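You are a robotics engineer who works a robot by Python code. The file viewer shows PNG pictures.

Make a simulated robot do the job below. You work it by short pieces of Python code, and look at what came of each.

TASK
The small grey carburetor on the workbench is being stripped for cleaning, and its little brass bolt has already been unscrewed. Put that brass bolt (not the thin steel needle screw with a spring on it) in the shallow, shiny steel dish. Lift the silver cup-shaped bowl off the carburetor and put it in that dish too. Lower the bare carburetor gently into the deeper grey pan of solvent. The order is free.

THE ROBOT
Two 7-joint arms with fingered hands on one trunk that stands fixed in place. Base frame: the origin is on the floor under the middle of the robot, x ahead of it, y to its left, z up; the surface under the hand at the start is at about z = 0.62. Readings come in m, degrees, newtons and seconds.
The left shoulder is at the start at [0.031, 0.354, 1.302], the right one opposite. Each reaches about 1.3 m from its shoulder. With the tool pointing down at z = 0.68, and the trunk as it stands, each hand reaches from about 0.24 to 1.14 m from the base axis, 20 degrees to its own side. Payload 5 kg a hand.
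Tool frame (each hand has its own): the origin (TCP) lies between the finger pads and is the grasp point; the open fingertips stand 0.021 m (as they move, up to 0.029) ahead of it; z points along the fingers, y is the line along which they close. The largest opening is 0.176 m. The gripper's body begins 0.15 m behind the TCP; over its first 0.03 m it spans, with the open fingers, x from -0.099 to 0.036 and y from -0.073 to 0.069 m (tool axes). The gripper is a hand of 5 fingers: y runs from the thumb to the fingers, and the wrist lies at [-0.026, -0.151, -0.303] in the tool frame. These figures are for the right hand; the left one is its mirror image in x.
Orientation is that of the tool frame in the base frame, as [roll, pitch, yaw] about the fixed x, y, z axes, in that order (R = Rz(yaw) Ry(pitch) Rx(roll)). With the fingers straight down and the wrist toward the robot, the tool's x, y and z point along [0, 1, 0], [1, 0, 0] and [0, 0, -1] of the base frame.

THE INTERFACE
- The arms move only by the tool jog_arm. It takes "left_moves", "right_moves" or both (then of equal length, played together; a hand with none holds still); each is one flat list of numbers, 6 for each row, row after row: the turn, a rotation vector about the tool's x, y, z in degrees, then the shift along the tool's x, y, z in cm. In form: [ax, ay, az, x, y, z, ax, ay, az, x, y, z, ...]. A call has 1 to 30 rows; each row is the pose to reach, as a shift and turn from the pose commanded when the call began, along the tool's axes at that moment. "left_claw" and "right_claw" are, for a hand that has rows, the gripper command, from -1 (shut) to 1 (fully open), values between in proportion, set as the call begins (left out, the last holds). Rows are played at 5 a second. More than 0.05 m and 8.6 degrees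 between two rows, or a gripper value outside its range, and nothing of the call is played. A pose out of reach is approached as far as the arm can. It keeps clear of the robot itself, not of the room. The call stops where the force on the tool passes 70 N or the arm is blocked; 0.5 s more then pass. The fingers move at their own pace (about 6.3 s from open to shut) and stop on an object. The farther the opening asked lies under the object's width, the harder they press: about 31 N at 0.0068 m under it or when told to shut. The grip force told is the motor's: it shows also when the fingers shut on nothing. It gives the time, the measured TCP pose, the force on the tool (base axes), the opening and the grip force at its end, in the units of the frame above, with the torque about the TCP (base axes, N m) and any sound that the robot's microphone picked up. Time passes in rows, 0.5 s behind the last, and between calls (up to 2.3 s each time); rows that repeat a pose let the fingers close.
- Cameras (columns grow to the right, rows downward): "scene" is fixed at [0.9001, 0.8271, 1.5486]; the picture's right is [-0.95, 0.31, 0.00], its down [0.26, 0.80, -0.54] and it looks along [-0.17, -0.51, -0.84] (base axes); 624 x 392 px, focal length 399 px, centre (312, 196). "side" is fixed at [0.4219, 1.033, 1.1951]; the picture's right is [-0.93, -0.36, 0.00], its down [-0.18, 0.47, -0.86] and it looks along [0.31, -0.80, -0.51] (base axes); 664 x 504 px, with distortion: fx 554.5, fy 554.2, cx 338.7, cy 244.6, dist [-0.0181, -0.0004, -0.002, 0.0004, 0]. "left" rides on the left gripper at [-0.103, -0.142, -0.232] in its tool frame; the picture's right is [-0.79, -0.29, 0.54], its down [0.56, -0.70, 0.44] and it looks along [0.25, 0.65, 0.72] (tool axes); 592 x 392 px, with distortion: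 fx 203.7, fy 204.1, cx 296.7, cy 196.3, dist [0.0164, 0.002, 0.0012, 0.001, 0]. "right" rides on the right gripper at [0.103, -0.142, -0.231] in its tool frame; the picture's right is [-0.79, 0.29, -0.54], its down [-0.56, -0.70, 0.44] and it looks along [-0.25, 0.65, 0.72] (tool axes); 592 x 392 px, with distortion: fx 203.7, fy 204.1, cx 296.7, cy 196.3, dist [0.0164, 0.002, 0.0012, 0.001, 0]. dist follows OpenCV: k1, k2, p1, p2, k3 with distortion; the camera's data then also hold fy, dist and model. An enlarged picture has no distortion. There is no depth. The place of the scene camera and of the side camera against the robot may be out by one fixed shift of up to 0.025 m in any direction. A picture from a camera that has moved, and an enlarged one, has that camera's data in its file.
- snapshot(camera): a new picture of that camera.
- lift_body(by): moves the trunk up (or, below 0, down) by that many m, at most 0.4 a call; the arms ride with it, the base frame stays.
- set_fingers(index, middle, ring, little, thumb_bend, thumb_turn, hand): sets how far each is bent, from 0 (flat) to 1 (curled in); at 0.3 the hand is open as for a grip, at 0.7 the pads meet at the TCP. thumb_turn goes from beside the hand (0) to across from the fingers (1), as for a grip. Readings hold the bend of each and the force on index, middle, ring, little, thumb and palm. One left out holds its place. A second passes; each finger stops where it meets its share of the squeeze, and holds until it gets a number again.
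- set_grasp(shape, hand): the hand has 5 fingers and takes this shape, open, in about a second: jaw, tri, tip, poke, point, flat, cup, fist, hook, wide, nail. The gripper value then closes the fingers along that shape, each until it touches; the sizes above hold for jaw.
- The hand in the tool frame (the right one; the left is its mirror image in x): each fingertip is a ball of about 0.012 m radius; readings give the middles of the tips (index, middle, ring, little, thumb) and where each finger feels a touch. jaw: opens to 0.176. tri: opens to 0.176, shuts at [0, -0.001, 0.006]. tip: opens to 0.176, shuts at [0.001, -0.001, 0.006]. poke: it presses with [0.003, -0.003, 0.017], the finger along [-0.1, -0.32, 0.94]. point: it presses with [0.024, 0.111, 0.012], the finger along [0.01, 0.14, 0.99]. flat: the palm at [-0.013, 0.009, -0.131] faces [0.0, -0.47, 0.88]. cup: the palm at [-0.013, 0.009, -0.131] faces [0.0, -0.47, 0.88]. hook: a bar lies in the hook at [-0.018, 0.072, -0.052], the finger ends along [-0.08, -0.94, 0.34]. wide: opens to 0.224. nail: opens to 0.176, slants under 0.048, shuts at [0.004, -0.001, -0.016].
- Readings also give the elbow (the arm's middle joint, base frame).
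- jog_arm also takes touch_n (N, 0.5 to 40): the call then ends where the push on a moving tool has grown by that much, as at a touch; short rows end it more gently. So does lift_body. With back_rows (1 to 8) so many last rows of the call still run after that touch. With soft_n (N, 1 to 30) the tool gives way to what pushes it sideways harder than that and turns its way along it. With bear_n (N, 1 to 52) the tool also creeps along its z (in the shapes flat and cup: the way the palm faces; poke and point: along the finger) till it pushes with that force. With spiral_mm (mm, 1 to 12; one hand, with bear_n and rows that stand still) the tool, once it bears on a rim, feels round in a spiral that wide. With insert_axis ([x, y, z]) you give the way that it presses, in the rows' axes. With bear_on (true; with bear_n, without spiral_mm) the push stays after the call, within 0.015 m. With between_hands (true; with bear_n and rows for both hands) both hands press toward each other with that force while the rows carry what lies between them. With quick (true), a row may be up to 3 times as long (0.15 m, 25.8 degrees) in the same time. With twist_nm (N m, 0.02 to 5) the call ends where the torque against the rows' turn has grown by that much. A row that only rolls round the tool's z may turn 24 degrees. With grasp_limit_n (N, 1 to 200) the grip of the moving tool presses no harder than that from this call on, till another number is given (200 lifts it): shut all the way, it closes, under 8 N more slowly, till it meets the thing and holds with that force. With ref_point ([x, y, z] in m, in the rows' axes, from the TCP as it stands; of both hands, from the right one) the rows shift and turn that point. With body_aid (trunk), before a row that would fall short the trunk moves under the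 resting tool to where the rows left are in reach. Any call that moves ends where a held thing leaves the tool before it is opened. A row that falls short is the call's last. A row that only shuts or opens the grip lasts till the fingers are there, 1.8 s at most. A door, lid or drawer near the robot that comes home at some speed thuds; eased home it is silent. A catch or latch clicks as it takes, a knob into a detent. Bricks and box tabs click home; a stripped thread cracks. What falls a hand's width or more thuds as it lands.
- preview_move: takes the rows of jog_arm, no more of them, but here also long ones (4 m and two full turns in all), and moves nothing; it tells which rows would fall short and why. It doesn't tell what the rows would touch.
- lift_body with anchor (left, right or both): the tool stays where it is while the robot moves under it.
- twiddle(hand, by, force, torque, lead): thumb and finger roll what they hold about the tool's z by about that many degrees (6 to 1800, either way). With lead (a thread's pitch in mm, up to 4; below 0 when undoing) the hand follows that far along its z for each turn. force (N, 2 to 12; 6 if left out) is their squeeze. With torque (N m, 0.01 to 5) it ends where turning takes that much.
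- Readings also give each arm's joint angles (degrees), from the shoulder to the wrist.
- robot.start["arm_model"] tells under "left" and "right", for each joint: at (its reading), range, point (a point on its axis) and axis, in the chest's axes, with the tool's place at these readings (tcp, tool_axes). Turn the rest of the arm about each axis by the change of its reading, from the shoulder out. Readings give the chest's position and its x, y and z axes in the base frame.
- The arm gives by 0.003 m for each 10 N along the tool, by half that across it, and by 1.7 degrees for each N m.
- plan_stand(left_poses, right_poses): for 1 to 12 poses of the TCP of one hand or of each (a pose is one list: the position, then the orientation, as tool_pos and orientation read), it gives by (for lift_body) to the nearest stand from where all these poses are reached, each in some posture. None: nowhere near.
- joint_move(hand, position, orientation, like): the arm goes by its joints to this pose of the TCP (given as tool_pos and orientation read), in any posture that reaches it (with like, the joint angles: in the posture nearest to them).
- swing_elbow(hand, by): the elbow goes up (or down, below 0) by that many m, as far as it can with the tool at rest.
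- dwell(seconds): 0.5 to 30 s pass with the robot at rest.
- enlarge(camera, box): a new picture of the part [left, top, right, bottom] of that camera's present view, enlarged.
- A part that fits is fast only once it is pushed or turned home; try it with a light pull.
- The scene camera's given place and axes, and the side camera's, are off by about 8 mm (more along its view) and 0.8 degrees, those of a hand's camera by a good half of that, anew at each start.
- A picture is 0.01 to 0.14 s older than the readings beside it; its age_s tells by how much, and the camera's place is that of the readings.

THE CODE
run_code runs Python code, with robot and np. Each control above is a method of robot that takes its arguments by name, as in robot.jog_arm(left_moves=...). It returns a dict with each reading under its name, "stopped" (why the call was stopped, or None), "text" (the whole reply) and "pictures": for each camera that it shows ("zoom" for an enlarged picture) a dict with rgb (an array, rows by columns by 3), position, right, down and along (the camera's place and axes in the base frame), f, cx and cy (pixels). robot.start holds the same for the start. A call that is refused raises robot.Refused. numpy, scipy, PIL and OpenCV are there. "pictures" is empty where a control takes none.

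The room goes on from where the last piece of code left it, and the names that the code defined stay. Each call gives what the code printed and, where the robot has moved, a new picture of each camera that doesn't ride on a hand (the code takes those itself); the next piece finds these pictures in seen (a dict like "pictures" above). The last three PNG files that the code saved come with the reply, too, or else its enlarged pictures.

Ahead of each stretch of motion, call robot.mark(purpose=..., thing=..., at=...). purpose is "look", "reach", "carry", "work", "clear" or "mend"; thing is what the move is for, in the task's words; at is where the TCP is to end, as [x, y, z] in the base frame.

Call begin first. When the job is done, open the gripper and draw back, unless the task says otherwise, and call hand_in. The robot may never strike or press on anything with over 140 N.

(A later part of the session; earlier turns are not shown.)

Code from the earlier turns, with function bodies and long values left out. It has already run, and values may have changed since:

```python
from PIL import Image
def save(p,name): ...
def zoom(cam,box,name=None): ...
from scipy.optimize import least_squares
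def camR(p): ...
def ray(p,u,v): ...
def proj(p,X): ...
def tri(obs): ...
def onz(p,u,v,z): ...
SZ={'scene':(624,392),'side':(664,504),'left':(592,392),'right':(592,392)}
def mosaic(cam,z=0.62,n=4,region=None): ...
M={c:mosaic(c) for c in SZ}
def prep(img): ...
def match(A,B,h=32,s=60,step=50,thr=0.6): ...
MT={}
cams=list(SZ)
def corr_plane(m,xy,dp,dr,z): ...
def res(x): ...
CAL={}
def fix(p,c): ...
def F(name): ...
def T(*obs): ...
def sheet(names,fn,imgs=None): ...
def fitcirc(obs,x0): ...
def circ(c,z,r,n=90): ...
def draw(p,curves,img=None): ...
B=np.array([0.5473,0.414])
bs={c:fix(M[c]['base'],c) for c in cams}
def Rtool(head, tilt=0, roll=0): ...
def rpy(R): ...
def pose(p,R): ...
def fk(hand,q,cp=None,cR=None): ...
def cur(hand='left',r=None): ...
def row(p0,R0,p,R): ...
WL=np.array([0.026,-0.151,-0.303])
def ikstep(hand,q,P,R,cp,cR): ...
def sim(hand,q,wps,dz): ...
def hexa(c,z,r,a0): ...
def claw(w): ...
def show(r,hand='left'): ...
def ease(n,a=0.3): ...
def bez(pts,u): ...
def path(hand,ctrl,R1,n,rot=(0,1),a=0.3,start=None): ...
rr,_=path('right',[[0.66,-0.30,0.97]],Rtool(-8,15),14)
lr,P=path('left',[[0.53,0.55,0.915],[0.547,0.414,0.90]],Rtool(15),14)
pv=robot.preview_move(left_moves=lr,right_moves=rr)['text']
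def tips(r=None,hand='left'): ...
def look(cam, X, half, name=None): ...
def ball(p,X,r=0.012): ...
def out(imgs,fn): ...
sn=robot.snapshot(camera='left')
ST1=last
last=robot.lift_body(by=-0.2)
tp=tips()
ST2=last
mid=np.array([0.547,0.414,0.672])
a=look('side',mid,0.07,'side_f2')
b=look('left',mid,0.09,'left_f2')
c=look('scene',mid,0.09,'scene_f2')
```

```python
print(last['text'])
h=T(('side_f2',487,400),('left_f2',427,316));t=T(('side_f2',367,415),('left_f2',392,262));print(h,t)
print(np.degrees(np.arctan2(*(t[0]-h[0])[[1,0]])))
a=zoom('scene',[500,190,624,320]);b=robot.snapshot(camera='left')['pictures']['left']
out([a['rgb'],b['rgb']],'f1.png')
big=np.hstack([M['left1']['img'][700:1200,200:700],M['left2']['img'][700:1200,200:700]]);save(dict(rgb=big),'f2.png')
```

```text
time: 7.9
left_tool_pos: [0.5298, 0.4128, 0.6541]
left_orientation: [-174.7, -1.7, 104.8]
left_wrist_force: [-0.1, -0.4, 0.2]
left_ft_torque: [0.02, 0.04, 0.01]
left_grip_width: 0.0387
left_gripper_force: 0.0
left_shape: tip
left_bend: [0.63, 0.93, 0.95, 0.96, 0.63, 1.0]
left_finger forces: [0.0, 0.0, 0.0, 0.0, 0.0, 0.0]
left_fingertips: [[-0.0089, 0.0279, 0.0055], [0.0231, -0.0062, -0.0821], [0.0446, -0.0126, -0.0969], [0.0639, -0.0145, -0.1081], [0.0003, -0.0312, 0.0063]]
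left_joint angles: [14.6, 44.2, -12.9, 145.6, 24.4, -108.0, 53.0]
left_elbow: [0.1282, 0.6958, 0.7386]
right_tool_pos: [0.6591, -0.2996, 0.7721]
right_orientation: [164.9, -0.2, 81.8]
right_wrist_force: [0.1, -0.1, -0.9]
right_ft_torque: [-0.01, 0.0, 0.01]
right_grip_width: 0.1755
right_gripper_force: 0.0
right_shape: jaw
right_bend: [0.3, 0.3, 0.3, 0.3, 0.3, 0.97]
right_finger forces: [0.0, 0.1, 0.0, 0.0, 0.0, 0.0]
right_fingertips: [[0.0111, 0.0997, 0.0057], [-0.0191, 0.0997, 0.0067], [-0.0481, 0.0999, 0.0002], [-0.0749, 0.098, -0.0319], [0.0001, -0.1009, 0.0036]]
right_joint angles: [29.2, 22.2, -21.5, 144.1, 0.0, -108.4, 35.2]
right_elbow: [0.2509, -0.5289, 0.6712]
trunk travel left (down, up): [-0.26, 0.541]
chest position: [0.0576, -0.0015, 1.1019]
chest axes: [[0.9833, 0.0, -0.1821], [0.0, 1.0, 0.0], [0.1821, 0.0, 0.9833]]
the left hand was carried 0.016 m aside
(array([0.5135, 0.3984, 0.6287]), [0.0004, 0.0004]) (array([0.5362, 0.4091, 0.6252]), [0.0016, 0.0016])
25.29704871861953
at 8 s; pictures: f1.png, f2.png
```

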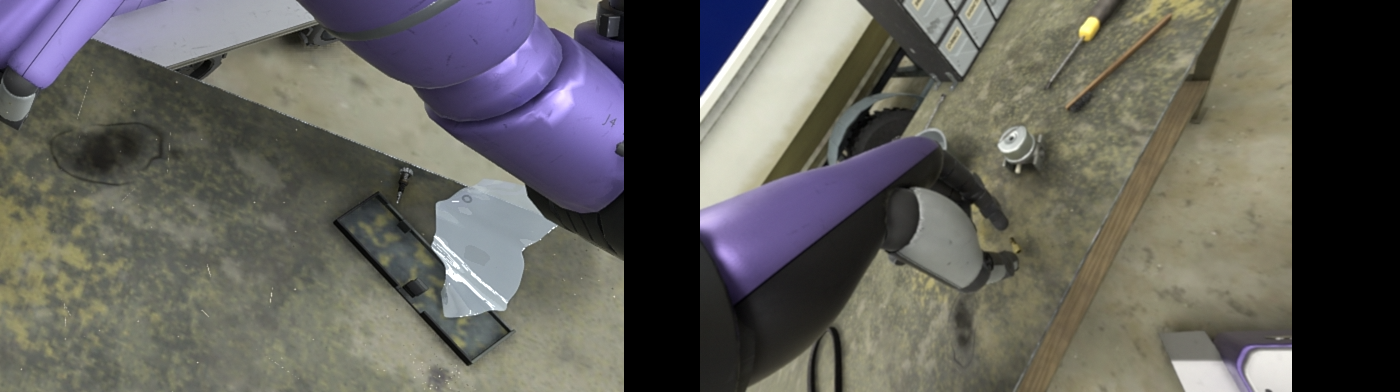

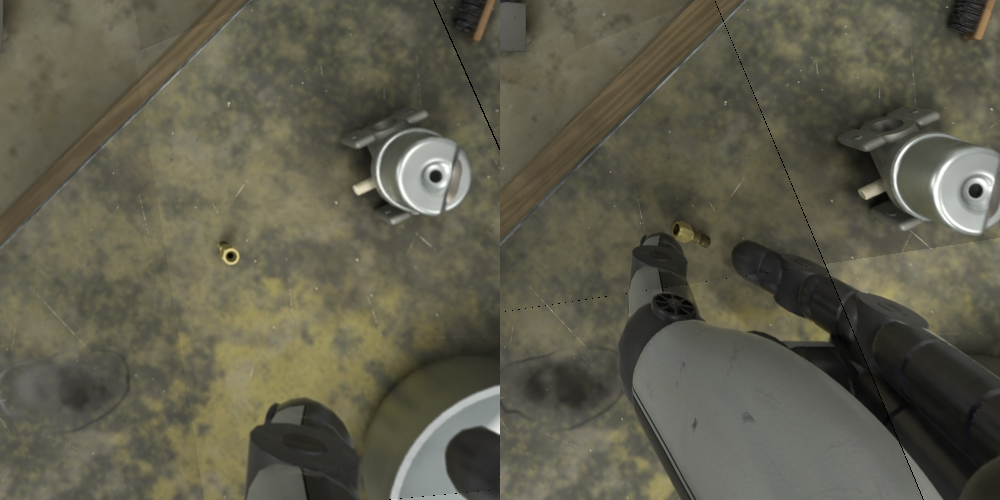

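```python
for a,b in [('scene','left1'),('left','left1'),('scene','left2'),('left1','left2'),('side','left2')]:
    MT[a,b],n=match(M[a],M[b]);print(a,b,len(MT[a,b]),n)
FO=[('side_f1',tips(ST1)[0],192,274),('side_f1',tips(ST1)[4],461,302),('side_f2',tips(ST2)[4],554,355),
    ('left_f1',tips(ST1)[0],277,127),('left_f2',tips(ST2)[0],346,190)]
def bundle():
    views=list(M);hv=[v for v in views if M[v]['cam'] in('left','right')]
    def unpack(x):
        cal={c:(x[6*k:6*k+3],x[6*k+3:6*k+6]) for k,c in enumerate(cams)};D={}
        for v in views:
            R=camR(M[v]['base']);c=M[v]['cam'];dp,dr=R@cal[c][0],R@cal[c][1]
            if v in hv:
                j=28+6*hv.index(v);dp=dp+x[j:j+3];dr=dr+x[j+3:j+6]
            D[v]=(dp,dr)
        return cal,D
    def rs(x):
        cal,D=unpack(x);CAL.update(cal);z=x[24];sh=x[25:28];r=[]
        for (a,b),m in MT.items():
            r.append(((corr_plane(M[a],m[:,:2],*D[a],z)-corr_plane(M[b],m[:,2:],*D[b],z))/0.0005).ravel())
        for c in cams:
            if c in('scene','side'): r+=[(D[c][0]-sh)/0.011,cal[c][1]/np.radians(0.6)]
            else: r+=[cal[c][0]/0.003,cal[c][1]/np.radians(0.3)]
        for k in range(len(hv)): r+=[x[28+6*k:31+6*k]/0.0006,x[31+6*k:34+6*k]/np.radians(0.1)]
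        for n,X,u,v in FO:
            o,d=ray(F(n),u,v);r.append(np.cross(X-o,d)/0.001)
        r+=[sh/0.008,[(z-0.62)/0.004]]+[[(z-zz)/s] for zz,s in ZOBS]
        return np.concatenate(r)
    x0=np.zeros(28+6*len(hv));x0[24]=0.62
    s=least_squares(rs,x0,x_scale=0.01);rs(s.x)
    sd=np.sqrt(np.diag(np.linalg.inv(s.jac.T@s.jac)))
    print('z',s.x[24],sd[24],'tips',s.fun[-4-len(ZOBS)-3*len(FO):-4-len(ZOBS)].round(1));print(s.x[28:].reshape(-1,6))
    return s.x[24]
ZOBS=[]
ZT=bundle();bs={c:fix(M[c]['base'],c) for c in cams}
print(T(('side_carb',234,113),('scene_carb',178.5,143),('left_carb',280.5,78),('right_carb',140.5,168.5)))
for n,hh,tt in [('side_f2',(486,400),(367,415)),('left_f2',(427,316),(391,260))]:
    h=onz(F(n),*hh,ZT+0.0055);t=onz(F(n),*tt,ZT+0.0055);print(h,t,np.linalg.norm(h-t),np.degrees(np.arctan2(*(t-h)[[1,0]])))
cp0=np.array(last['chest position']);cR0=np.array(last['chest axes']).T
print(fk('left',last['left_joint angles'],cp0,cR0)[0][[3,7]])
q=sim('left',last['left_joint angles'],[cur(),([0.527,0.41,0.70],Rtool(-30)),([0.525,0.404,0.625],Rtool(-60)),([0.6,0.36,0.76],Rtool(-45)),([1.12,0.06,0.66],Rtool(-20,8))],0)
```

```text
scene left1 137 146
left left1 205 237
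scene left2 83 87
left1 left2 138 150
side left2 80 94
z 0.6203702067616248 0.0007830389430200399 tips [-1.   0.3 -1.2 -0.2 -0.8  1.6  0.4 -0.4  0.6  1.   0.4  0.8 -1.1  1.   0.1]
[[-0.0006  0.     -0.0012  0.0007  0.0013  0.0015]
 [-0.     -0.0001 -0.0001 -0.0009 -0.0001  0.0002]
 [-0.0002 -0.0004  0.0007 -0.0006  0.0014 -0.0012]
 [ 0.0003  0.0006  0.0003  0.0004 -0.0015 -0.0004]]
(array([0.6659, 0.3516, 0.6826]), [0.0009, 0.0003, 0.0013, 0.0005])
[0.5144 0.3966 0.6259] [0.5375 0.4106 0.6259] 0.027018746682006725 31.226603047948288
[0.5153 0.3987 0.6259] [0.5366 0.4079 0.6259] 0.023201087688006834 23.39369350362334
[[0.1259 0.6946 0.7423]
 [0.5167 0.4119 0.6639]]
[0.5289 0.4119 0.6694] elbow [0.11 0.73 0.78] [ 10.  50.  -7. 145.  35. -96.  42.]
[0.5279 0.4109 0.6847] elbow [0.09 0.76 0.81] [  5.  55.   0. 144.  46. -85.  29.]
[0.527 0.41  0.7  ] elbow [0.07 0.78 0.84] [  2.  59.   6. 142.  59. -76.  13.]
[0.5263 0.408  0.675 ] elbow [0.07 0.78 0.85] [  1.  59.   5. 138.  65. -71.   0.]
[0.5257 0.406  0.65  ] elbow [0.07 0.79 0.85] [  1.  60.   2. 134.  71. -69. -13.]
[0.525 0.404 0.625] elbow [0.08 0.79 0.85] [  4.  60.  -3. 129.  77. -68. -26.]
[0.55   0.3893 0.67  ] elbow [0.12 0.78 0.85] [ 12.  60.  -5. 131.  75. -72. -16.]
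[0.575  0.3747 0.715 ] elbow [0.16 0.77 0.84] [ 21.  58.  -9. 132.  73. -77.  -7.]
[0.6  0.36 0.76] elbow [0.21 0.76 0.84] [ 31.  55. -12. 132.  71. -83.   2.]
[0.7733 0.26   0.7267] elbow [0.35 0.64 0.8 ] [ 47.  37. -29. 113.  52. -83.   6.]
[0.9467 0.16   0.6933] elbow [0.45 0.5  0.8 ] [ 58.  20. -36.  87.  38. -74.   8.]
[1.12 0.06 0.66] elbow [0.53 0.33 0.9 ] [ 72.   1. -39.  45.  29. -54.   7.]
at 8 s; pictures: none, as the robot has not moved
```

```python
lr,P=path('left',[[0.535,0.413,0.69],[0.521,0.407,0.685]],Rtool(-58),15,rot=(0.1,1),a=0.2)
pv=robot.preview_move(left_moves=lr)['text'];print(pv)
if 'every row is in reach' in pv:
    robot.mark(purpose='mend',thing='brass bolt',at=[0.524,0.403,0.62])
    last=robot.jog_arm(left_moves=lr);show(last)
    last=robot.set_grasp(shape='nail',hand='left');show(last)
```

```text
every row is in reach
left fingertips at the last pose, as now bent (base frame): [[0.528, 0.379, 0.677], [0.537, 0.425, 0.765], [0.551, 0.441, 0.78], [0.567, 0.454, 0.791], [0.504, 0.434, 0.677]]
t 11.4 stopped: None
  tool_pos [0.5206, 0.4071, 0.6838]
  orientation [179.7, 0.1, 31.8]
  wrist_force [-0.6, 0.2, -0.1]
  ft_torque [0.04, 0.05, 0.0]
  grip_width 0.0387
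  gripper_force 0.1
  finger forces [0.0, 0.0, 0.1, 0.0, 0.1, 0.1]
  fingertips [[-0.0089, 0.0279, 0.0055], [0.0231, -0.0062, -0.0821], [0.0446, -0.0126, -0.0969], [0.0639, -0.0145, -0.1081], [0.0003, -0.0312, 0.0063]]
  joint angles [4.8, 62.1, 3.9, 133.7, 80.5, -72.1, -20.4]
  elbow [0.0807, 0.7971, 0.8669]
  chest [0.0576, -0.0015, 1.1017]
  + left joints allow a turn about the tool's z of [190.0, -30.0]
t 12.3 stopped: None
  tool_pos [0.5208, 0.407, 0.6839]
  orientation [179.9, 0.2, 31.9]
  wrist_force [0.6, 0.4, -1.0]
  ft_torque [-0.02, -0.03, -0.01]
  grip_width 0.1669
  gripper_force 0.1
  finger forces [0.1, 0.0, 0.0, 0.0, 0.1, 0.0]
  fingertips [[-0.0091, 0.0988, 0.0061], [0.0228, -0.0069, -0.0817], [0.044, -0.0118, -0.0954], [0.0639, -0.0145, -0.1081], [-0.0007, -0.0993, 0.0046]]
  joint angles [5.0, 62.1, 3.8, 133.7, 80.4, -72.2, -20.1]
  elbow [0.0799, 0.795, 0.8686]
  chest [0.0575, -0.0014, 1.1016]
at 12 s; pictures: scene, side
```

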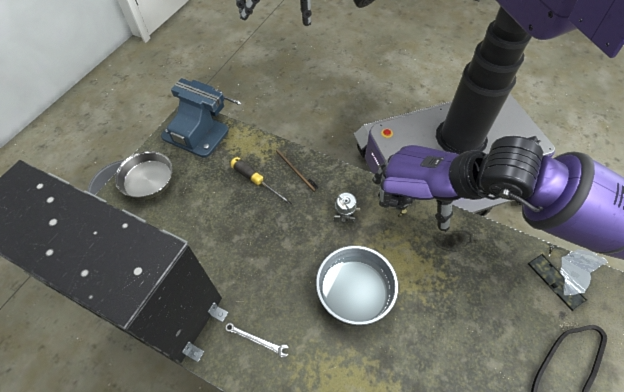

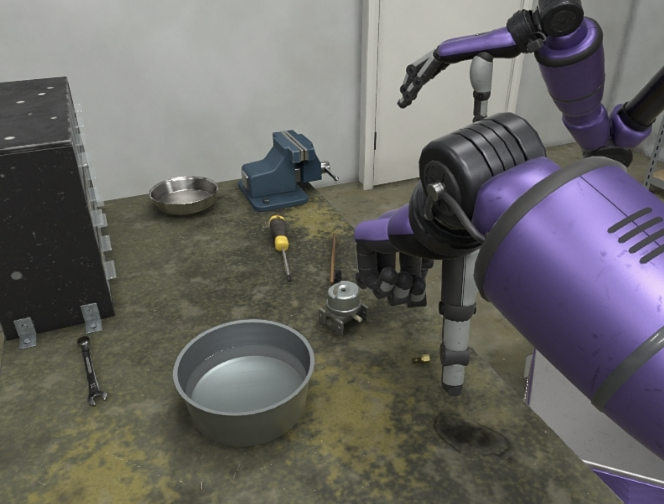

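```python
Bc=np.array([0.526,0.4035,0.626])
a=look('side',Bc,0.035,'side_b3');b=look('left',Bc,0.05,'left_b3');c=look('scene',Bc,0.04,'scene_b3')
ax=np.array([[0.515,0.3985,0.626],[0.5375,0.4085,0.626]])
out([draw(p,[ax]) for p in (b,c)],'f1.png')
M['left3']=mosaic('left')
lr,P=path('left',[[0.523,0.403,0.652]],Rtool(-58),12)
robot.mark(purpose='reach',thing='brass bolt',at=[0.524,0.403,0.62])
last=robot.jog_arm(left_moves=lr,left_claw=claw(0.023));show(last)
tp=tips();print(tp[[0,4]])
a=look('side',Bc+[0,0,0.02],0.06,'side_b4');b=look('left',Bc+[0,0,0.02],0.07,'left_b4');c=look('scene',Bc+[0,0,0.02],0.06,'scene_b4')
out([draw(p,[ball(p,tp[0]),ball(p,tp[4]),ax]) for p in (b,c)],'f2.png');save(a,'f3.png')
```

```text
t 20.3 stopped: None
  tool_pos [0.5218, 0.4024, 0.6507]
  orientation [179.9, 0.3, 31.9]
  wrist_force [-1.5, -0.4, -0.4]
  ft_torque [0.0, 0.06, 0.04]
  grip_width 0.0242
  gripper_force 0.1
  finger forces [0.0, 0.1, 0.0, 0.0, 0.0, 0.0]
  fingertips [[-0.01, 0.0264, -0.0129], [0.0236, -0.0082, -0.0837], [0.0466, -0.0124, -0.0966], [0.0647, -0.0141, -0.1076], [-0.0037, -0.0259, -0.0169]]
  joint angles [4.2, 60.7, 0.9, 132.4, 77.4, -70.3, -21.6]
  elbow [0.0744, 0.7881, 0.8532]
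  chest [0.0575, -0.0014, 1.1016]
  + left joints allow a turn about the tool's z of [190.0, -40.0]
[[0.5273 0.3748 0.6637]
 [0.505  0.4225 0.6676]]
at 20 s; pictures: scene, side, f1.png, f2.png, f3.png
```

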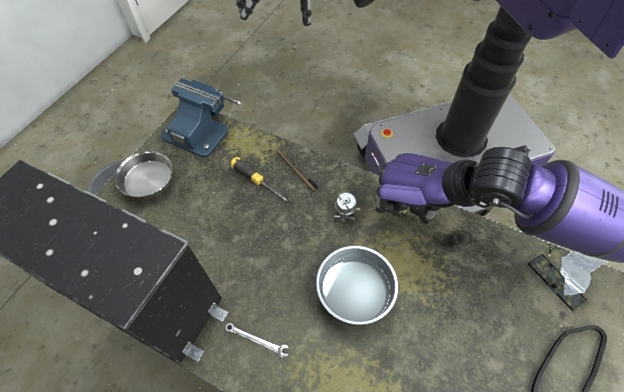

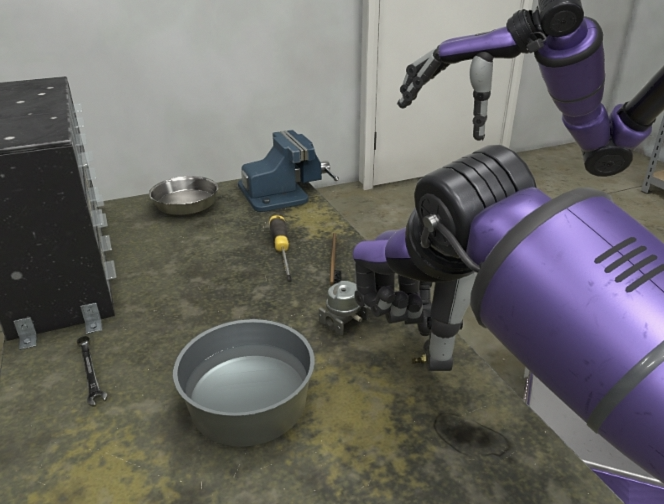

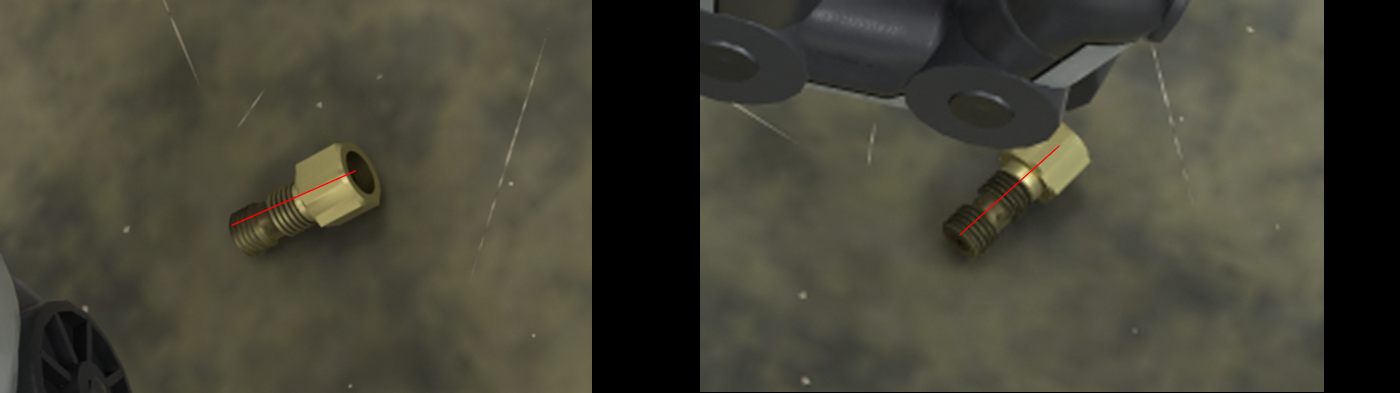

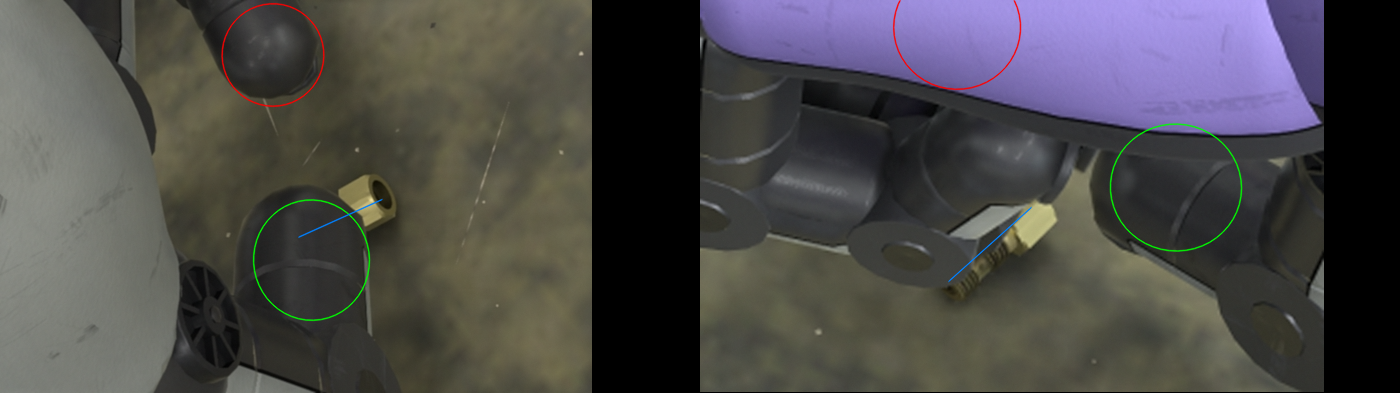

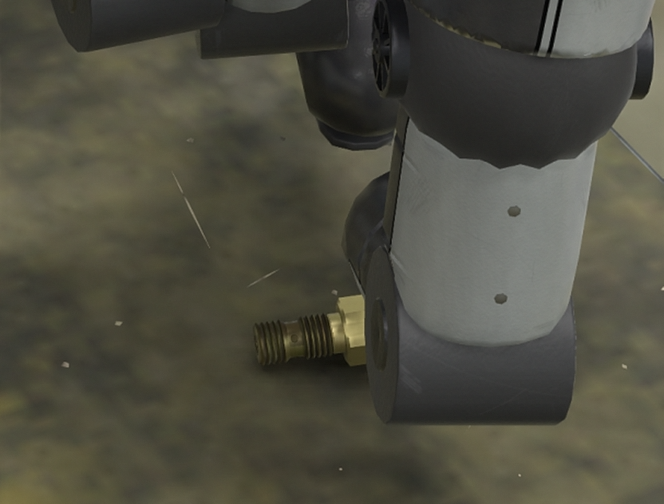

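```python
for a_,b_ in [('scene','left3'),('left1','left3'),('left2','left3')]:
    MT[a_,b_],n=match(M[a_],M[b_]);print(a_,b_,len(MT[a_,b_]),n)
FO=[FO[0],FO[3],FO[4]]
ZT=bundle();bs={c:fix(M[c]['base'],c) for c in cams}
h=onz(F('left_b3'),362,172,ZT+0.006);t=onz(F('scene_b3'),260,241,ZT+0.004);t2=onz(F('left_b3'),241,234,ZT+0.004);h2=onz(F('left_b4'),383,197,ZT+0.006);print(h,h2,t,t2)
u=(t-h)/np.linalg.norm(t-h);G=(h+h2)/2+u*0.007;print('G',G)
Rg=Rtool(-58);Pg=G-Rg@np.array([-0.0065,0.0002,0]);Pg[2]=ZT+0.005;print(Pg)
lr,P=path('left',[Pg+[0,0,0.018],Pg],Rg,7)
robot.mark(purpose='reach',thing='brass bolt',at=[float(v) for v in Pg])
last=robot.jog_arm(left_moves=lr,touch_n=4);show(last)
tp=tips();print(tp[[0,4]],tp[[0,4]].mean(0))
b=look('left',Bc+[0,0,0.005],0.06,'left_b5');c=look('scene',Bc+[0,0,0.005],0.06,'scene_b5')
out([p['rgb'] for p in (b,c)],'f2.png')
```

```text
scene left3 33 38
left1 left3 38 50
left2 left3 22 26
z 0.6200130839581027 0.0009358801214682719 tips [-0.4  0.3 -0.8  1.7  0.4  1.2 -0.3  1.1  0.4]
[[-0.0009  0.0001 -0.0012  0.0014  0.001   0.0021]
 [-0.     -0.0001 -0.0001 -0.0009 -0.0001  0.0002]
 [-0.0001 -0.0006  0.0008  0.0002  0.0012 -0.0005]
 [ 0.0004  0.0004  0.0002  0.0013 -0.0017  0.0001]
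 [ 0.0009  0.0003  0.0003  0.0003  0.0012 -0.0013]]
[0.5147 0.399  0.626 ] [0.5157 0.3982 0.626 ] [0.5374 0.41   0.624 ] [0.5375 0.4097 0.624 ]
G [0.5215 0.4016 0.6255]
[0.5269 0.4052 0.625 ]
t 22.2 stopped: None
  tool_pos [0.5274, 0.4062, 0.6261]
  orientation [179.9, -0.5, 32.3]
  wrist_force [0.6, 0.0, 0.1]
  ft_torque [0.02, 0.05, -0.04]
  grip_width 0.0243
  gripper_force 0.1
  finger forces [0.0, 0.0, 0.0, 0.0, 0.0, 0.0]
  fingertips [[-0.0103, 0.0265, -0.0146], [0.0236, -0.0082, -0.0837], [0.0466, -0.0124, -0.0966], [0.0647, -0.0141, -0.1076], [-0.0037, -0.0259, -0.0169]]
  joint angles [2.8, 59.2, -0.1, 131.0, 74.8, -68.8, -23.4]
  elbow [0.0674, 0.7825, 0.8414]
  chest [0.0583, 0.0002, 1.1021]
  + left joints allow a turn about the tool's z of [190.0, -50.0]
[[0.5327 0.3783 0.6407]
 [0.5103 0.4261 0.6429]] [0.5215 0.4022 0.6418]
at 22 s; pictures: scene, side, f2.png
```

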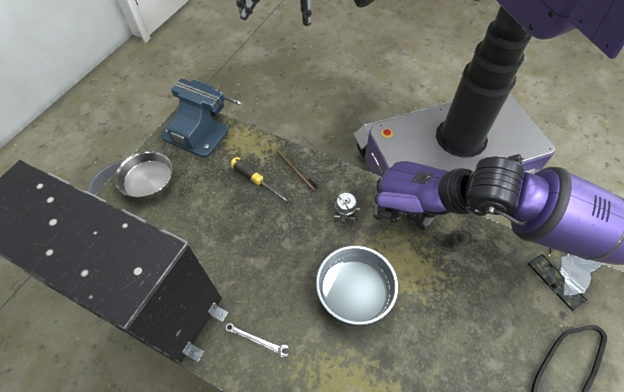

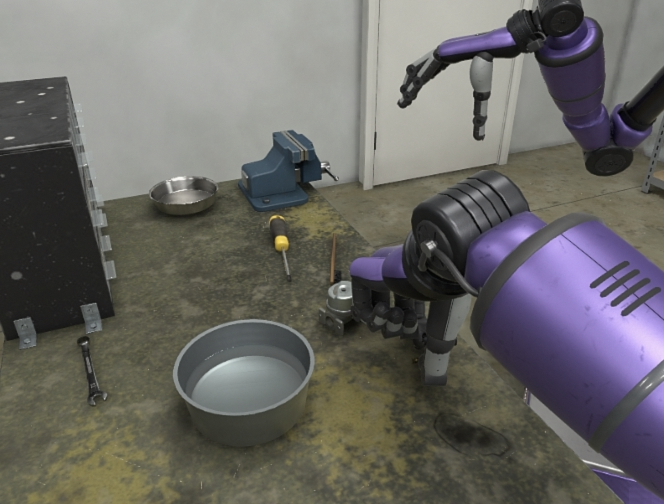

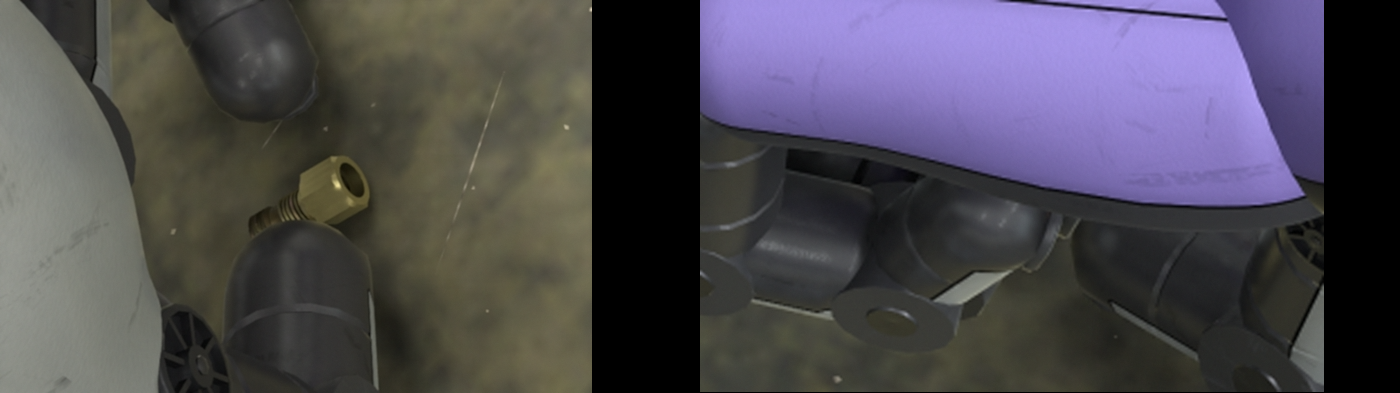

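```python
robot.mark(purpose='reach',thing='brass bolt',at=[0.527,0.406,0.62])
last=robot.jog_arm(left_moves=[0.0]*6*8,bear_n=3);show(last)
last=robot.jog_arm(left_moves=[0.0]*6*6,left_claw=-1,grasp_limit_n=5,bear_n=3);show(last)
tp=tips();print(tp[[0,4]],tp[[0,4]].mean(0))
b=look('left',Bc+[0,0,0.005],0.05,'left_b5');c=look('side',Bc+[0,0,0.005],0.06,'side_b5')
out([p['rgb'] for p in (b,c)],'f2.png')
```

```text
t 24.3 stopped: None
  tool_pos [0.5281, 0.4056, 0.6197]
  orientation [179.8, -0.4, 32.3]
  wrist_force [-0.5, -1.7, 3.6]
  ft_torque [-0.07, 0.0, -0.02]
  grip_width 0.0248
  gripper_force 0.0
  finger forces [2.8, 0.0, 0.1, 0.0, 0.0, 0.0]
  fingertips [[-0.0088, 0.0264, -0.0138], [0.0239, -0.0088, -0.0848], [0.0466, -0.0124, -0.0966], [0.0647, -0.0141, -0.1076], [-0.0037, -0.0259, -0.0169]]
  joint angles [2.3, 58.9, -0.5, 130.6, 74.4, -68.2, -23.9]
  elbow [0.0653, 0.7812, 0.8403]
  chest [0.0583, 0.0001, 1.1021]
  + left_mean force [0.06, -0.49, 0.96]
  + left_touch [[-0.0146, 0.0192, -0.0011], None, None, None, None]
  + right_mean force [0.09, -0.04, 0.09]
  + left joints allow a turn about the tool's z of [190.0, -50.0]
t 27.1 stopped: None
  tool_pos [0.5284, 0.4058, 0.6197]
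  orientation [179.9, -0.4, 32.3]
  wrist_force [-0.7, -1.1, 3.4]
  ft_torque [-0.02, -0.02, 0.03]
  grip_width 0.0011
  gripper_force 5.9
  finger forces [5.1, 0.1, 0.0, 0.0, 5.2, 0.1]
  fingertips [[-0.0063, 0.0118, -0.015], [0.0155, -0.0048, -0.0994], [0.0442, -0.0101, -0.1123], [0.0632, -0.0112, -0.1212], [-0.0017, -0.0152, -0.0167]]
  joint angles [2.5, 58.9, -0.7, 130.6, 74.3, -68.3, -23.8]
  elbow [0.0668, 0.7818, 0.8389]
  chest [0.0583, 0.0001, 1.1021]
  + left_mean force [-0.85, -0.28, 2.26]
  + left_touch [[-0.0067, 0.0041, -0.0089], None, None, None, [-0.0031, -0.0037, -0.011]]
  + right_mean force [-0.07, 0.18, -0.07]
  + left joints allow a turn about the tool's z of [190.0, -50.0]
[[0.5293 0.3924 0.6347]
 [0.5187 0.4177 0.6364]] [0.524  0.4051 0.6355]
at 27 s; pictures: scene, side, f2.png
```

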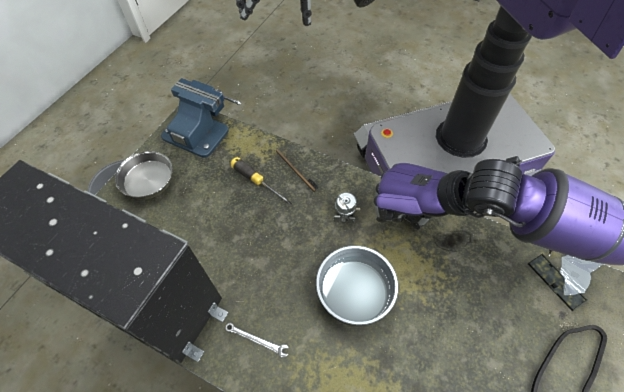

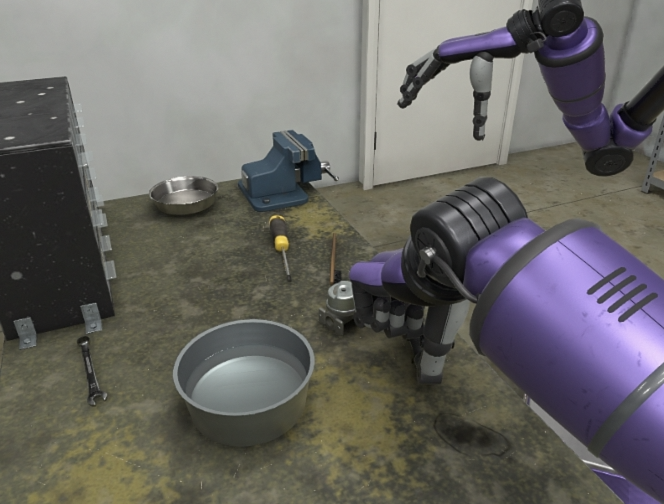

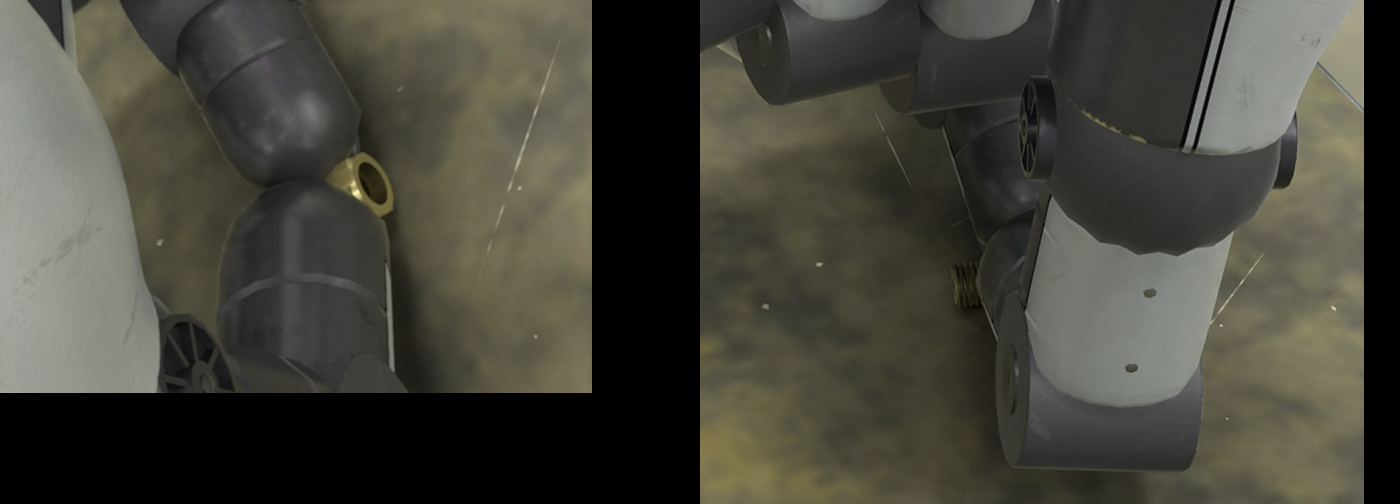

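```python
robot.mark(purpose='carry',thing='brass bolt',at=[1.125,0.065,0.638])
last=robot.jog_arm(left_moves=sum([[0,0,0,0,0,-0.8*k] for k in range(1,6)],[]));show(last)
p,R=cur()
b=look('left',p,0.07,'left_b6');c=look('side',p-[0,0,0.01],0.07,'side_b6')
out([p['rgb'] for p in (b,c)],'f2.png')
```

```text
t 28.7 stopped: None
  tool_pos [0.5275, 0.4059, 0.6566]
  orientation [-180.0, -0.5, 32.3]
  wrist_force [1.0, -0.6, -0.1]
  ft_torque [0.03, 0.03, -0.02]
  grip_width 0.0001
  gripper_force 5.1
  finger forces [3.6, 0.0, 0.0, 0.0, 4.0, 0.1]
  fingertips [[-0.0045, 0.0126, -0.0138], [0.0155, -0.0048, -0.0994], [0.045, -0.0083, -0.1125], [0.0632, -0.0112, -0.1212], [-0.0017, -0.0152, -0.0167]]
  joint angles [4.5, 60.9, 1.3, 132.6, 77.2, -70.4, -21.1]
  elbow [0.0735, 0.7907, 0.8571]
  chest [0.0584, 0.0002, 1.1021]
  + left_touch [[-0.0051, 0.0027, -0.0085], None, None, None, [-0.0036, -0.0049, -0.0077]]
  + left joints allow a turn about the tool's z of [190.0, -40.0]
at 29 s; pictures: scene, side, f2.png
```

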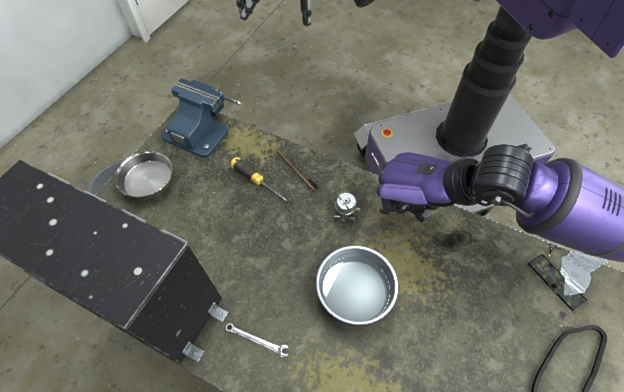

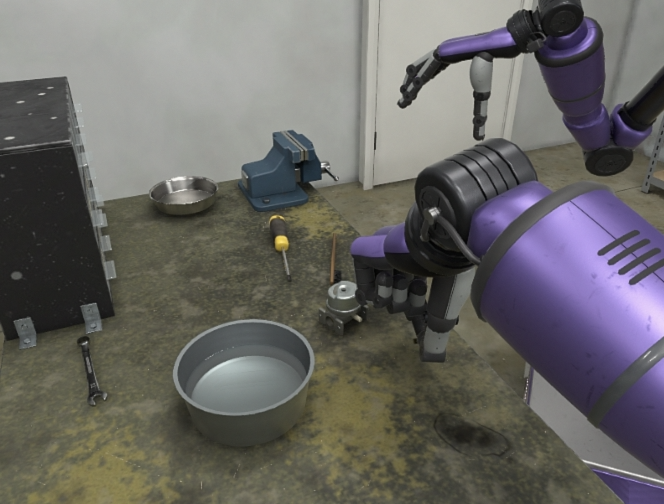

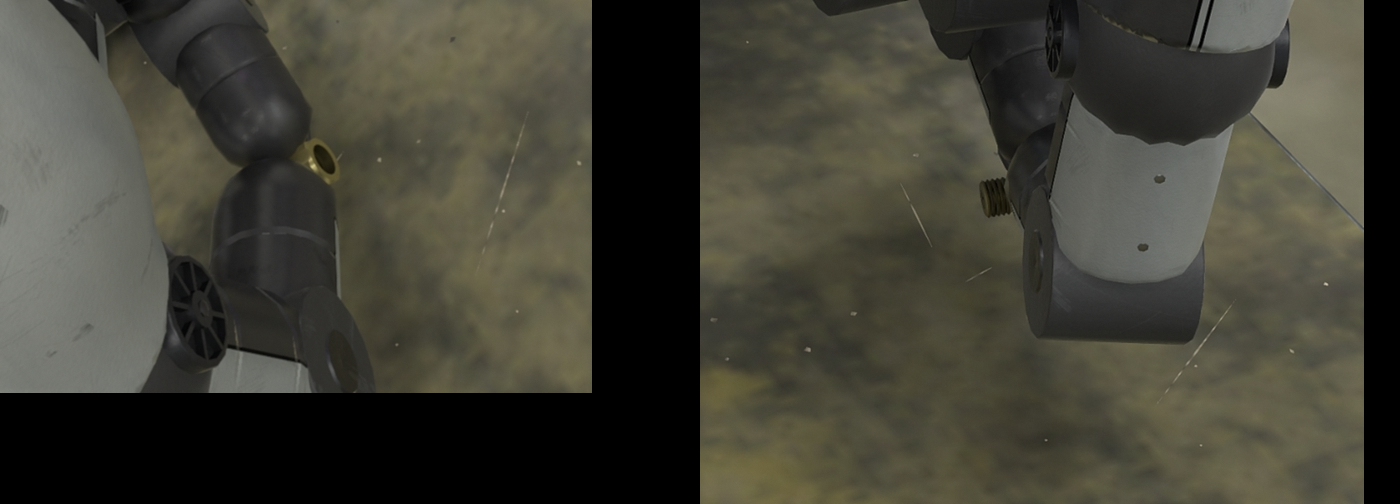

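```python
dish=fitcirc([('scene_dish',[(94,220),(330,42),(479,165),(235,351),(205,75),(400,294)]),('side_dish',[(67,222),(576,172),(380,96),(260,302)]),('right_dish',[(116,140),(212,56),(415,250),(325,341)])],[1.1,0.08,0.65,0.07]);print('dish',dish)
dishb=fitcirc([('scene_dish',[(155,260),(345,108),(468,175),(185,336),(240,137)]),('side_dish',[(131,278),(380,192),(533,230)]),('right_dish',[(124,155),(205,114),(365,260),(337,333)])],[1.1,0.08,0.63,0.06]);print(dishb)
pan=fitcirc([('scene_pan',[(132,188),(292,33),(470,207),(308,360)]),('side_pan',[(85,220),(360,32),(573,170),(300,365)]),('left_pan',[(131,235),(315,58),(418,155),(225,337)])],[0.7,0.55,0.69,0.09]);print('pan',pan)
def intool(n,st,u,v,x):
    p,R=cur('left',st);o,d=ray(F(n),u,v);o=R.T@(o-p);d=R.T@d;return o+d*(x-o[0])/d[0]
for nm,a in dict(littlePIP=(277,305,0.083),ringPIP=(185,292,0.06),midPIP=(108,192,0.03),thumbIP=(624,253,0.014),littleDIP=(456,240,0.08)).items(): print(nm,intool('side_f2',ST2,*a))
for nm,a in dict(littlePIP=(225,57,0.083),ringPIP=(125,92,0.06),midPIP=(42,62,0.03),thumbIP=(553,160,0.014),idxDIP=(115,179,0.002)).items(): print(nm,intool('side_f1',ST1,*a))
D=dish[0][:2]
for head,tilt in [(-25,0),(-25,4),(-15,0),(-15,4),(-15,8)]:
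    R=Rtool(head,tilt);P=np.r_[D,0.636]+R@[-0.021,0,0]
    lr,_=path('left',[[0.55,0.40,0.80],[1.0,0.14,0.76],P+[-0.02,0.01,0.11],P+[0,0,0.04]],R,26,a=0.25)
    print(head,tilt,P,np.linalg.norm(P+R@WL-[0.06,0.354,1.102]),robot.preview_move(left_moves=lr+row(*cur(),P,R))['text'].split('\n')[0])
print(_)
save(robot.snapshot(camera='right')['pictures']['right'],'r.png')
```

```text
dish (array([1.1451, 0.0869, 0.6618, 0.0751]), np.float64(0.0006794080795709419))
(array([1.1445, 0.0873, 0.6333, 0.0638]), np.float64(0.0002986612928192493))
pan (array([0.7227, 0.5631, 0.6914, 0.0892]), np.float64(0.0009336546604689164))
littlePIP [ 0.083   0.0249 -0.071 ]
ringPIP [ 0.06    0.0433 -0.0561]
midPIP [ 0.03    0.0596 -0.0577]
thumbIP [ 0.014  -0.0435 -0.0295]
littleDIP [ 0.08   -0.0082 -0.0835]
littlePIP [ 0.083   0.025  -0.0757]
ringPIP [ 0.06    0.0427 -0.0597]
midPIP [ 0.03    0.0597 -0.0539]
thumbIP [ 0.014  -0.0429 -0.0317]
idxDIP [ 0.002   0.0448 -0.0186]
-25 0 [1.1362 0.0679 0.636 ] 0.984483584347111 left hand would fall short: row 24, 25, 26, 27 (row 24: the arm is stretched; short by 0.004 m and 0.0 degrees; the last pose is in reach with the trunk moved by -0.05 m; with body_aid the robot looks for a place from which the rows are in reach)
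-25 4 [1.1362 0.0679 0.636 ] 0.9665281858305462 every row is in reach
-15 0 [1.1396 0.0667 0.636 ] 0.9802783389671782 left hand would fall short: row 25, 26, 27 (row 25: the arm is stretched; short by 0.009 m and 0.0 degrees; the last pose is in reach with the trunk moved by -0.05 m; with body_aid the robot looks for a place from which the rows are in reach)
-15 4 [1.1396 0.0667 0.636 ] 0.9617922817457623 every row is in reach
-15 8 [1.1396 0.0667 0.636 ] 0.9446362642096561 every row is in reach
[[0.5285 0.4056 0.6617]
 [0.5329 0.4036 0.6739]
 [0.544  0.3981 0.6902]
 [0.5627 0.3882 0.7062]
 [0.5874 0.3747 0.7199]
 [0.6158 0.359  0.7306]
 [0.6458 0.3423 0.7388]
 [0.6761 0.3254 0.7448]
 [0.7066 0.3082 0.7493]
 [0.7372 0.291  0.7525]
 [0.7679 0.2737 0.7547]
 [0.7986 0.2564 0.756 ]
 [0.8293 0.2391 0.7564]
 [0.8601 0.2218 0.7561]
 [0.8908 0.2045 0.7551]
 [0.9215 0.1872 0.7533]
 [0.9522 0.17   0.7507]
 [0.9828 0.1528 0.7472]
 [1.0133 0.1357 0.7426]
 [1.0436 0.1188 0.7366]
 [1.0727 0.1027 0.7287]
 [1.0986 0.0885 0.7185]
 [1.1192 0.0774 0.706 ]
 [1.1322 0.0705 0.6921]
 [1.1381 0.0675 0.6808]
 [1.1396 0.0667 0.676 ]]
at 29 s; pictures: scene, side, r.png
```

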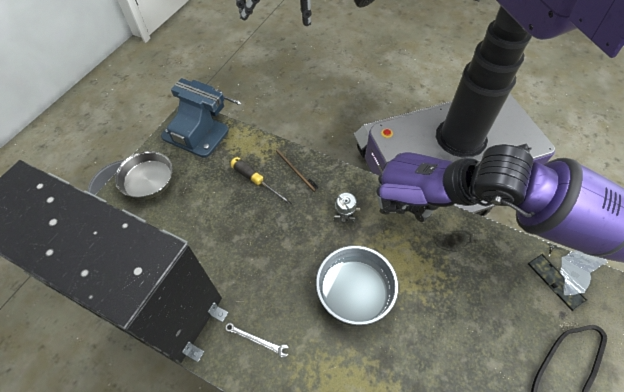

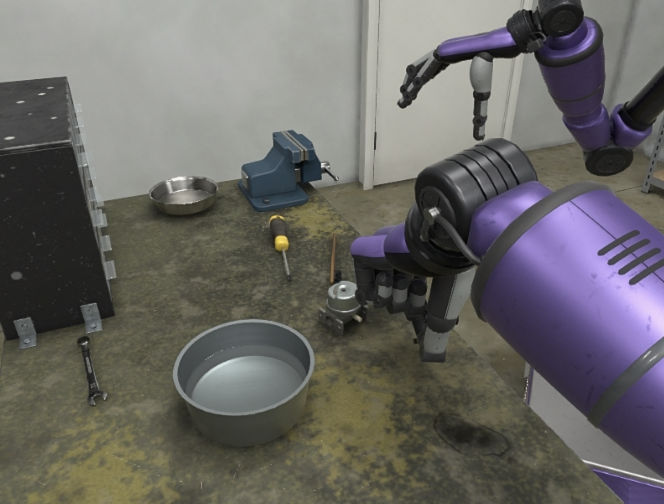

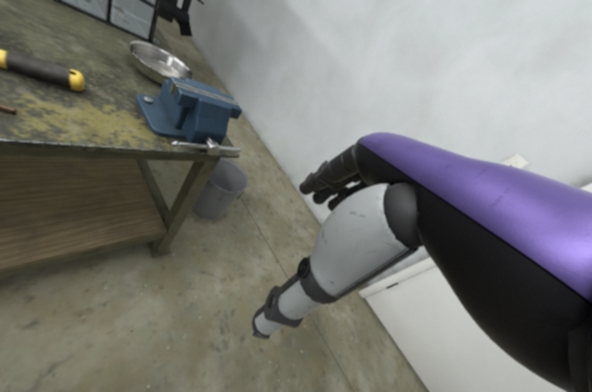

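```python
Rd=Rtool(-15,7);Pd=np.r_[D,0.636]+Rd@[-0.021,0,0]+Rtool(-15)@[0,0.005,0]
lr,_=path('left',[[0.55,0.40,0.81],[1.0,0.14,0.76],Pd+[-0.02,0.01,0.11],Pd+[0,0,0.045]],Rd,28,a=0.25)
robot.mark(purpose='carry',thing='brass bolt',at=[float(v) for v in Pd])
last=robot.jog_arm(left_moves=lr);show(last)
p,R=cur()
b=look('left',np.r_[D,0.65],0.14,'left_d1');c=look('side',np.r_[D,0.68],0.12,'side_d1');d=look('scene',np.r_[D,0.67],0.14,'scene_d1')
cs=[circ(D,dish[0][2],dish[0][3]),circ(D,dishb[0][2],dishb[0][3])];tp=tips()
out([draw(q,cs+[ball(q,tp[0])]) for q in (b,c)],'f2.png');out([draw(d,cs+[ball(d,tp[0])])],'f3.png')
```

```text
t 34.8 stopped: None
  tool_pos [1.144, 0.0652, 0.6807]
  orientation [173.2, 0.2, 74.8]
  wrist_force [-0.3, 0.0, 0.2]
  ft_torque [-0.05, -0.07, 0.01]
  grip_width 0.0001
  gripper_force 5.1
  finger forces [3.6, 0.0, 0.1, 0.0, 4.1, 0.0]
  fingertips [[-0.0045, 0.0126, -0.0138], [0.0155, -0.0048, -0.0994], [0.045, -0.0083, -0.1125], [0.0632, -0.0112, -0.1212], [-0.0017, -0.0152, -0.0167]]
  joint angles [78.5, 0.0, -45.5, 39.4, 31.8, -54.3, 14.6]
  elbow [0.539, 0.3268, 0.9419]
  chest [0.0583, -0.0006, 1.1014]
  + left_touch [[-0.0052, 0.0039, -0.009], None, None, None, [-0.0037, -0.004, -0.008]]
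  + left joints allow a turn about the tool's z of [10.0, -40.0]
at 35 s; pictures: scene, side, f2.png, f3.png
```

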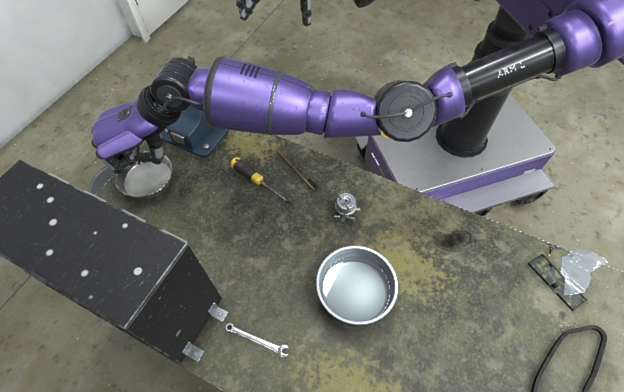

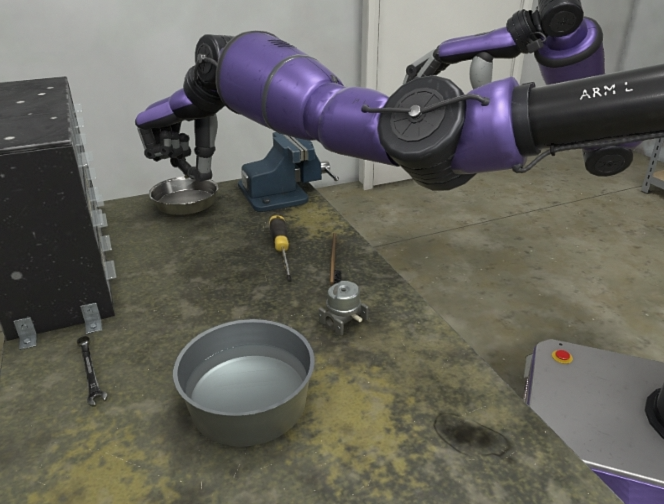

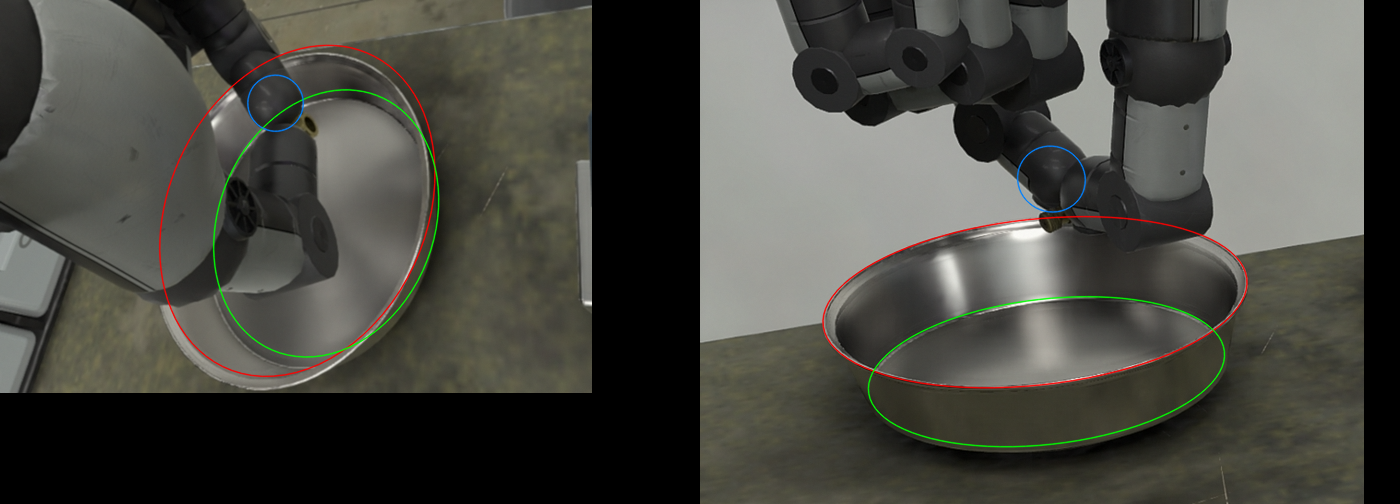

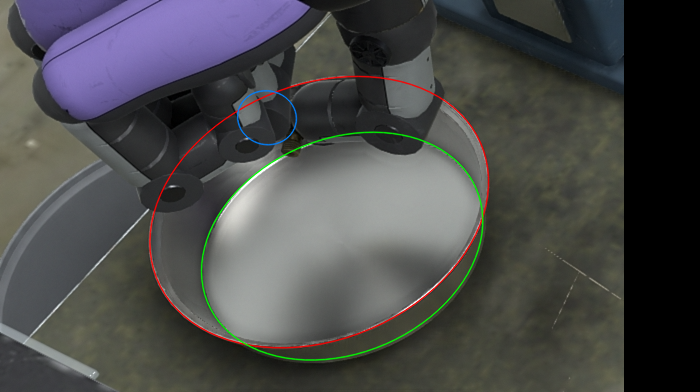

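```python
M['left4']=mosaic('left')
for a_,b_ in [('scene','left4'),('right','left4'),('left','left4')]:
    try:
        m,n=match(M[a_],M[b_],step=35);print(a_,b_,len(m),n)
        if len(m)>10: MT[a_,b_]=m
    except Exception as e: print(e)
ZT=bundle();bs={c:fix(M[c]['base'],c) for c in cams}
dobs=[('scene_dish',[(94,220),(330,42),(479,165),(235,351),(205,75),(400,294)]),('side_dish',[(67,222),(576,172),(380,96),(260,302)]),('left_d1',[(325,51),(432,175),(255,390),(162,310),(350,350),(412,95)])]
dish=fitcirc(dobs,dish[0]);print(dish)
pts=np.array([onz(F('left_d1'),u,v,0.6615) for u,v in dobs[2][1]]);s=least_squares(lambda x:np.linalg.norm(pts[:,:2]-x[:2],axis=1)-x[2],[1.14,0.09,0.07]);print(s.x)
ip=T(('side_d1',416,212),('scene_d1',385,134));print(ip);p,R=cur();print(R.T@(ip[0]-p))
print(intool('left_d1',last,320,235,-0.017),intool('side_d1',last,276,131,0.005))
```

```text
scene left4 6 8
right left4 16 21
left left4 22 23
z 0.6210428266578475 0.000851687320078112 tips [-0.1  0.4 -0.9  1.8  0.3  1.2 -0.2  1.   0.4]
[[-0.0012 -0.0006 -0.0018  0.0015  0.0011  0.0021]
 [ 0.      0.     -0.0002 -0.0009 -0.0001  0.0006]
 [-0.0002 -0.0001  0.0003  0.0003  0.0014 -0.0005]
 [ 0.0003  0.0009  0.0007  0.001  -0.0017  0.0001]
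 [ 0.0011  0.0006  0.0006  0.0004  0.0011 -0.0013]
 [ 0.0003 -0.0007  0.0003 -0.0002 -0.0006  0.0005]]
(array([1.1438, 0.09  , 0.6622, 0.0751]), np.float64(0.0007795459685420722))
[1.1444 0.0904 0.076 ]
(array([1.1013, 0.0952, 0.7045]), [0.0001, 0.0001])
[ 0.0176 -0.0459 -0.0295]
[-0.017  -0.0606 -0.0434] [ 0.005   0.0438 -0.0239]
at 35 s; pictures: 270_zoom.png, 271_zoom.png, 272_zoom.png
```

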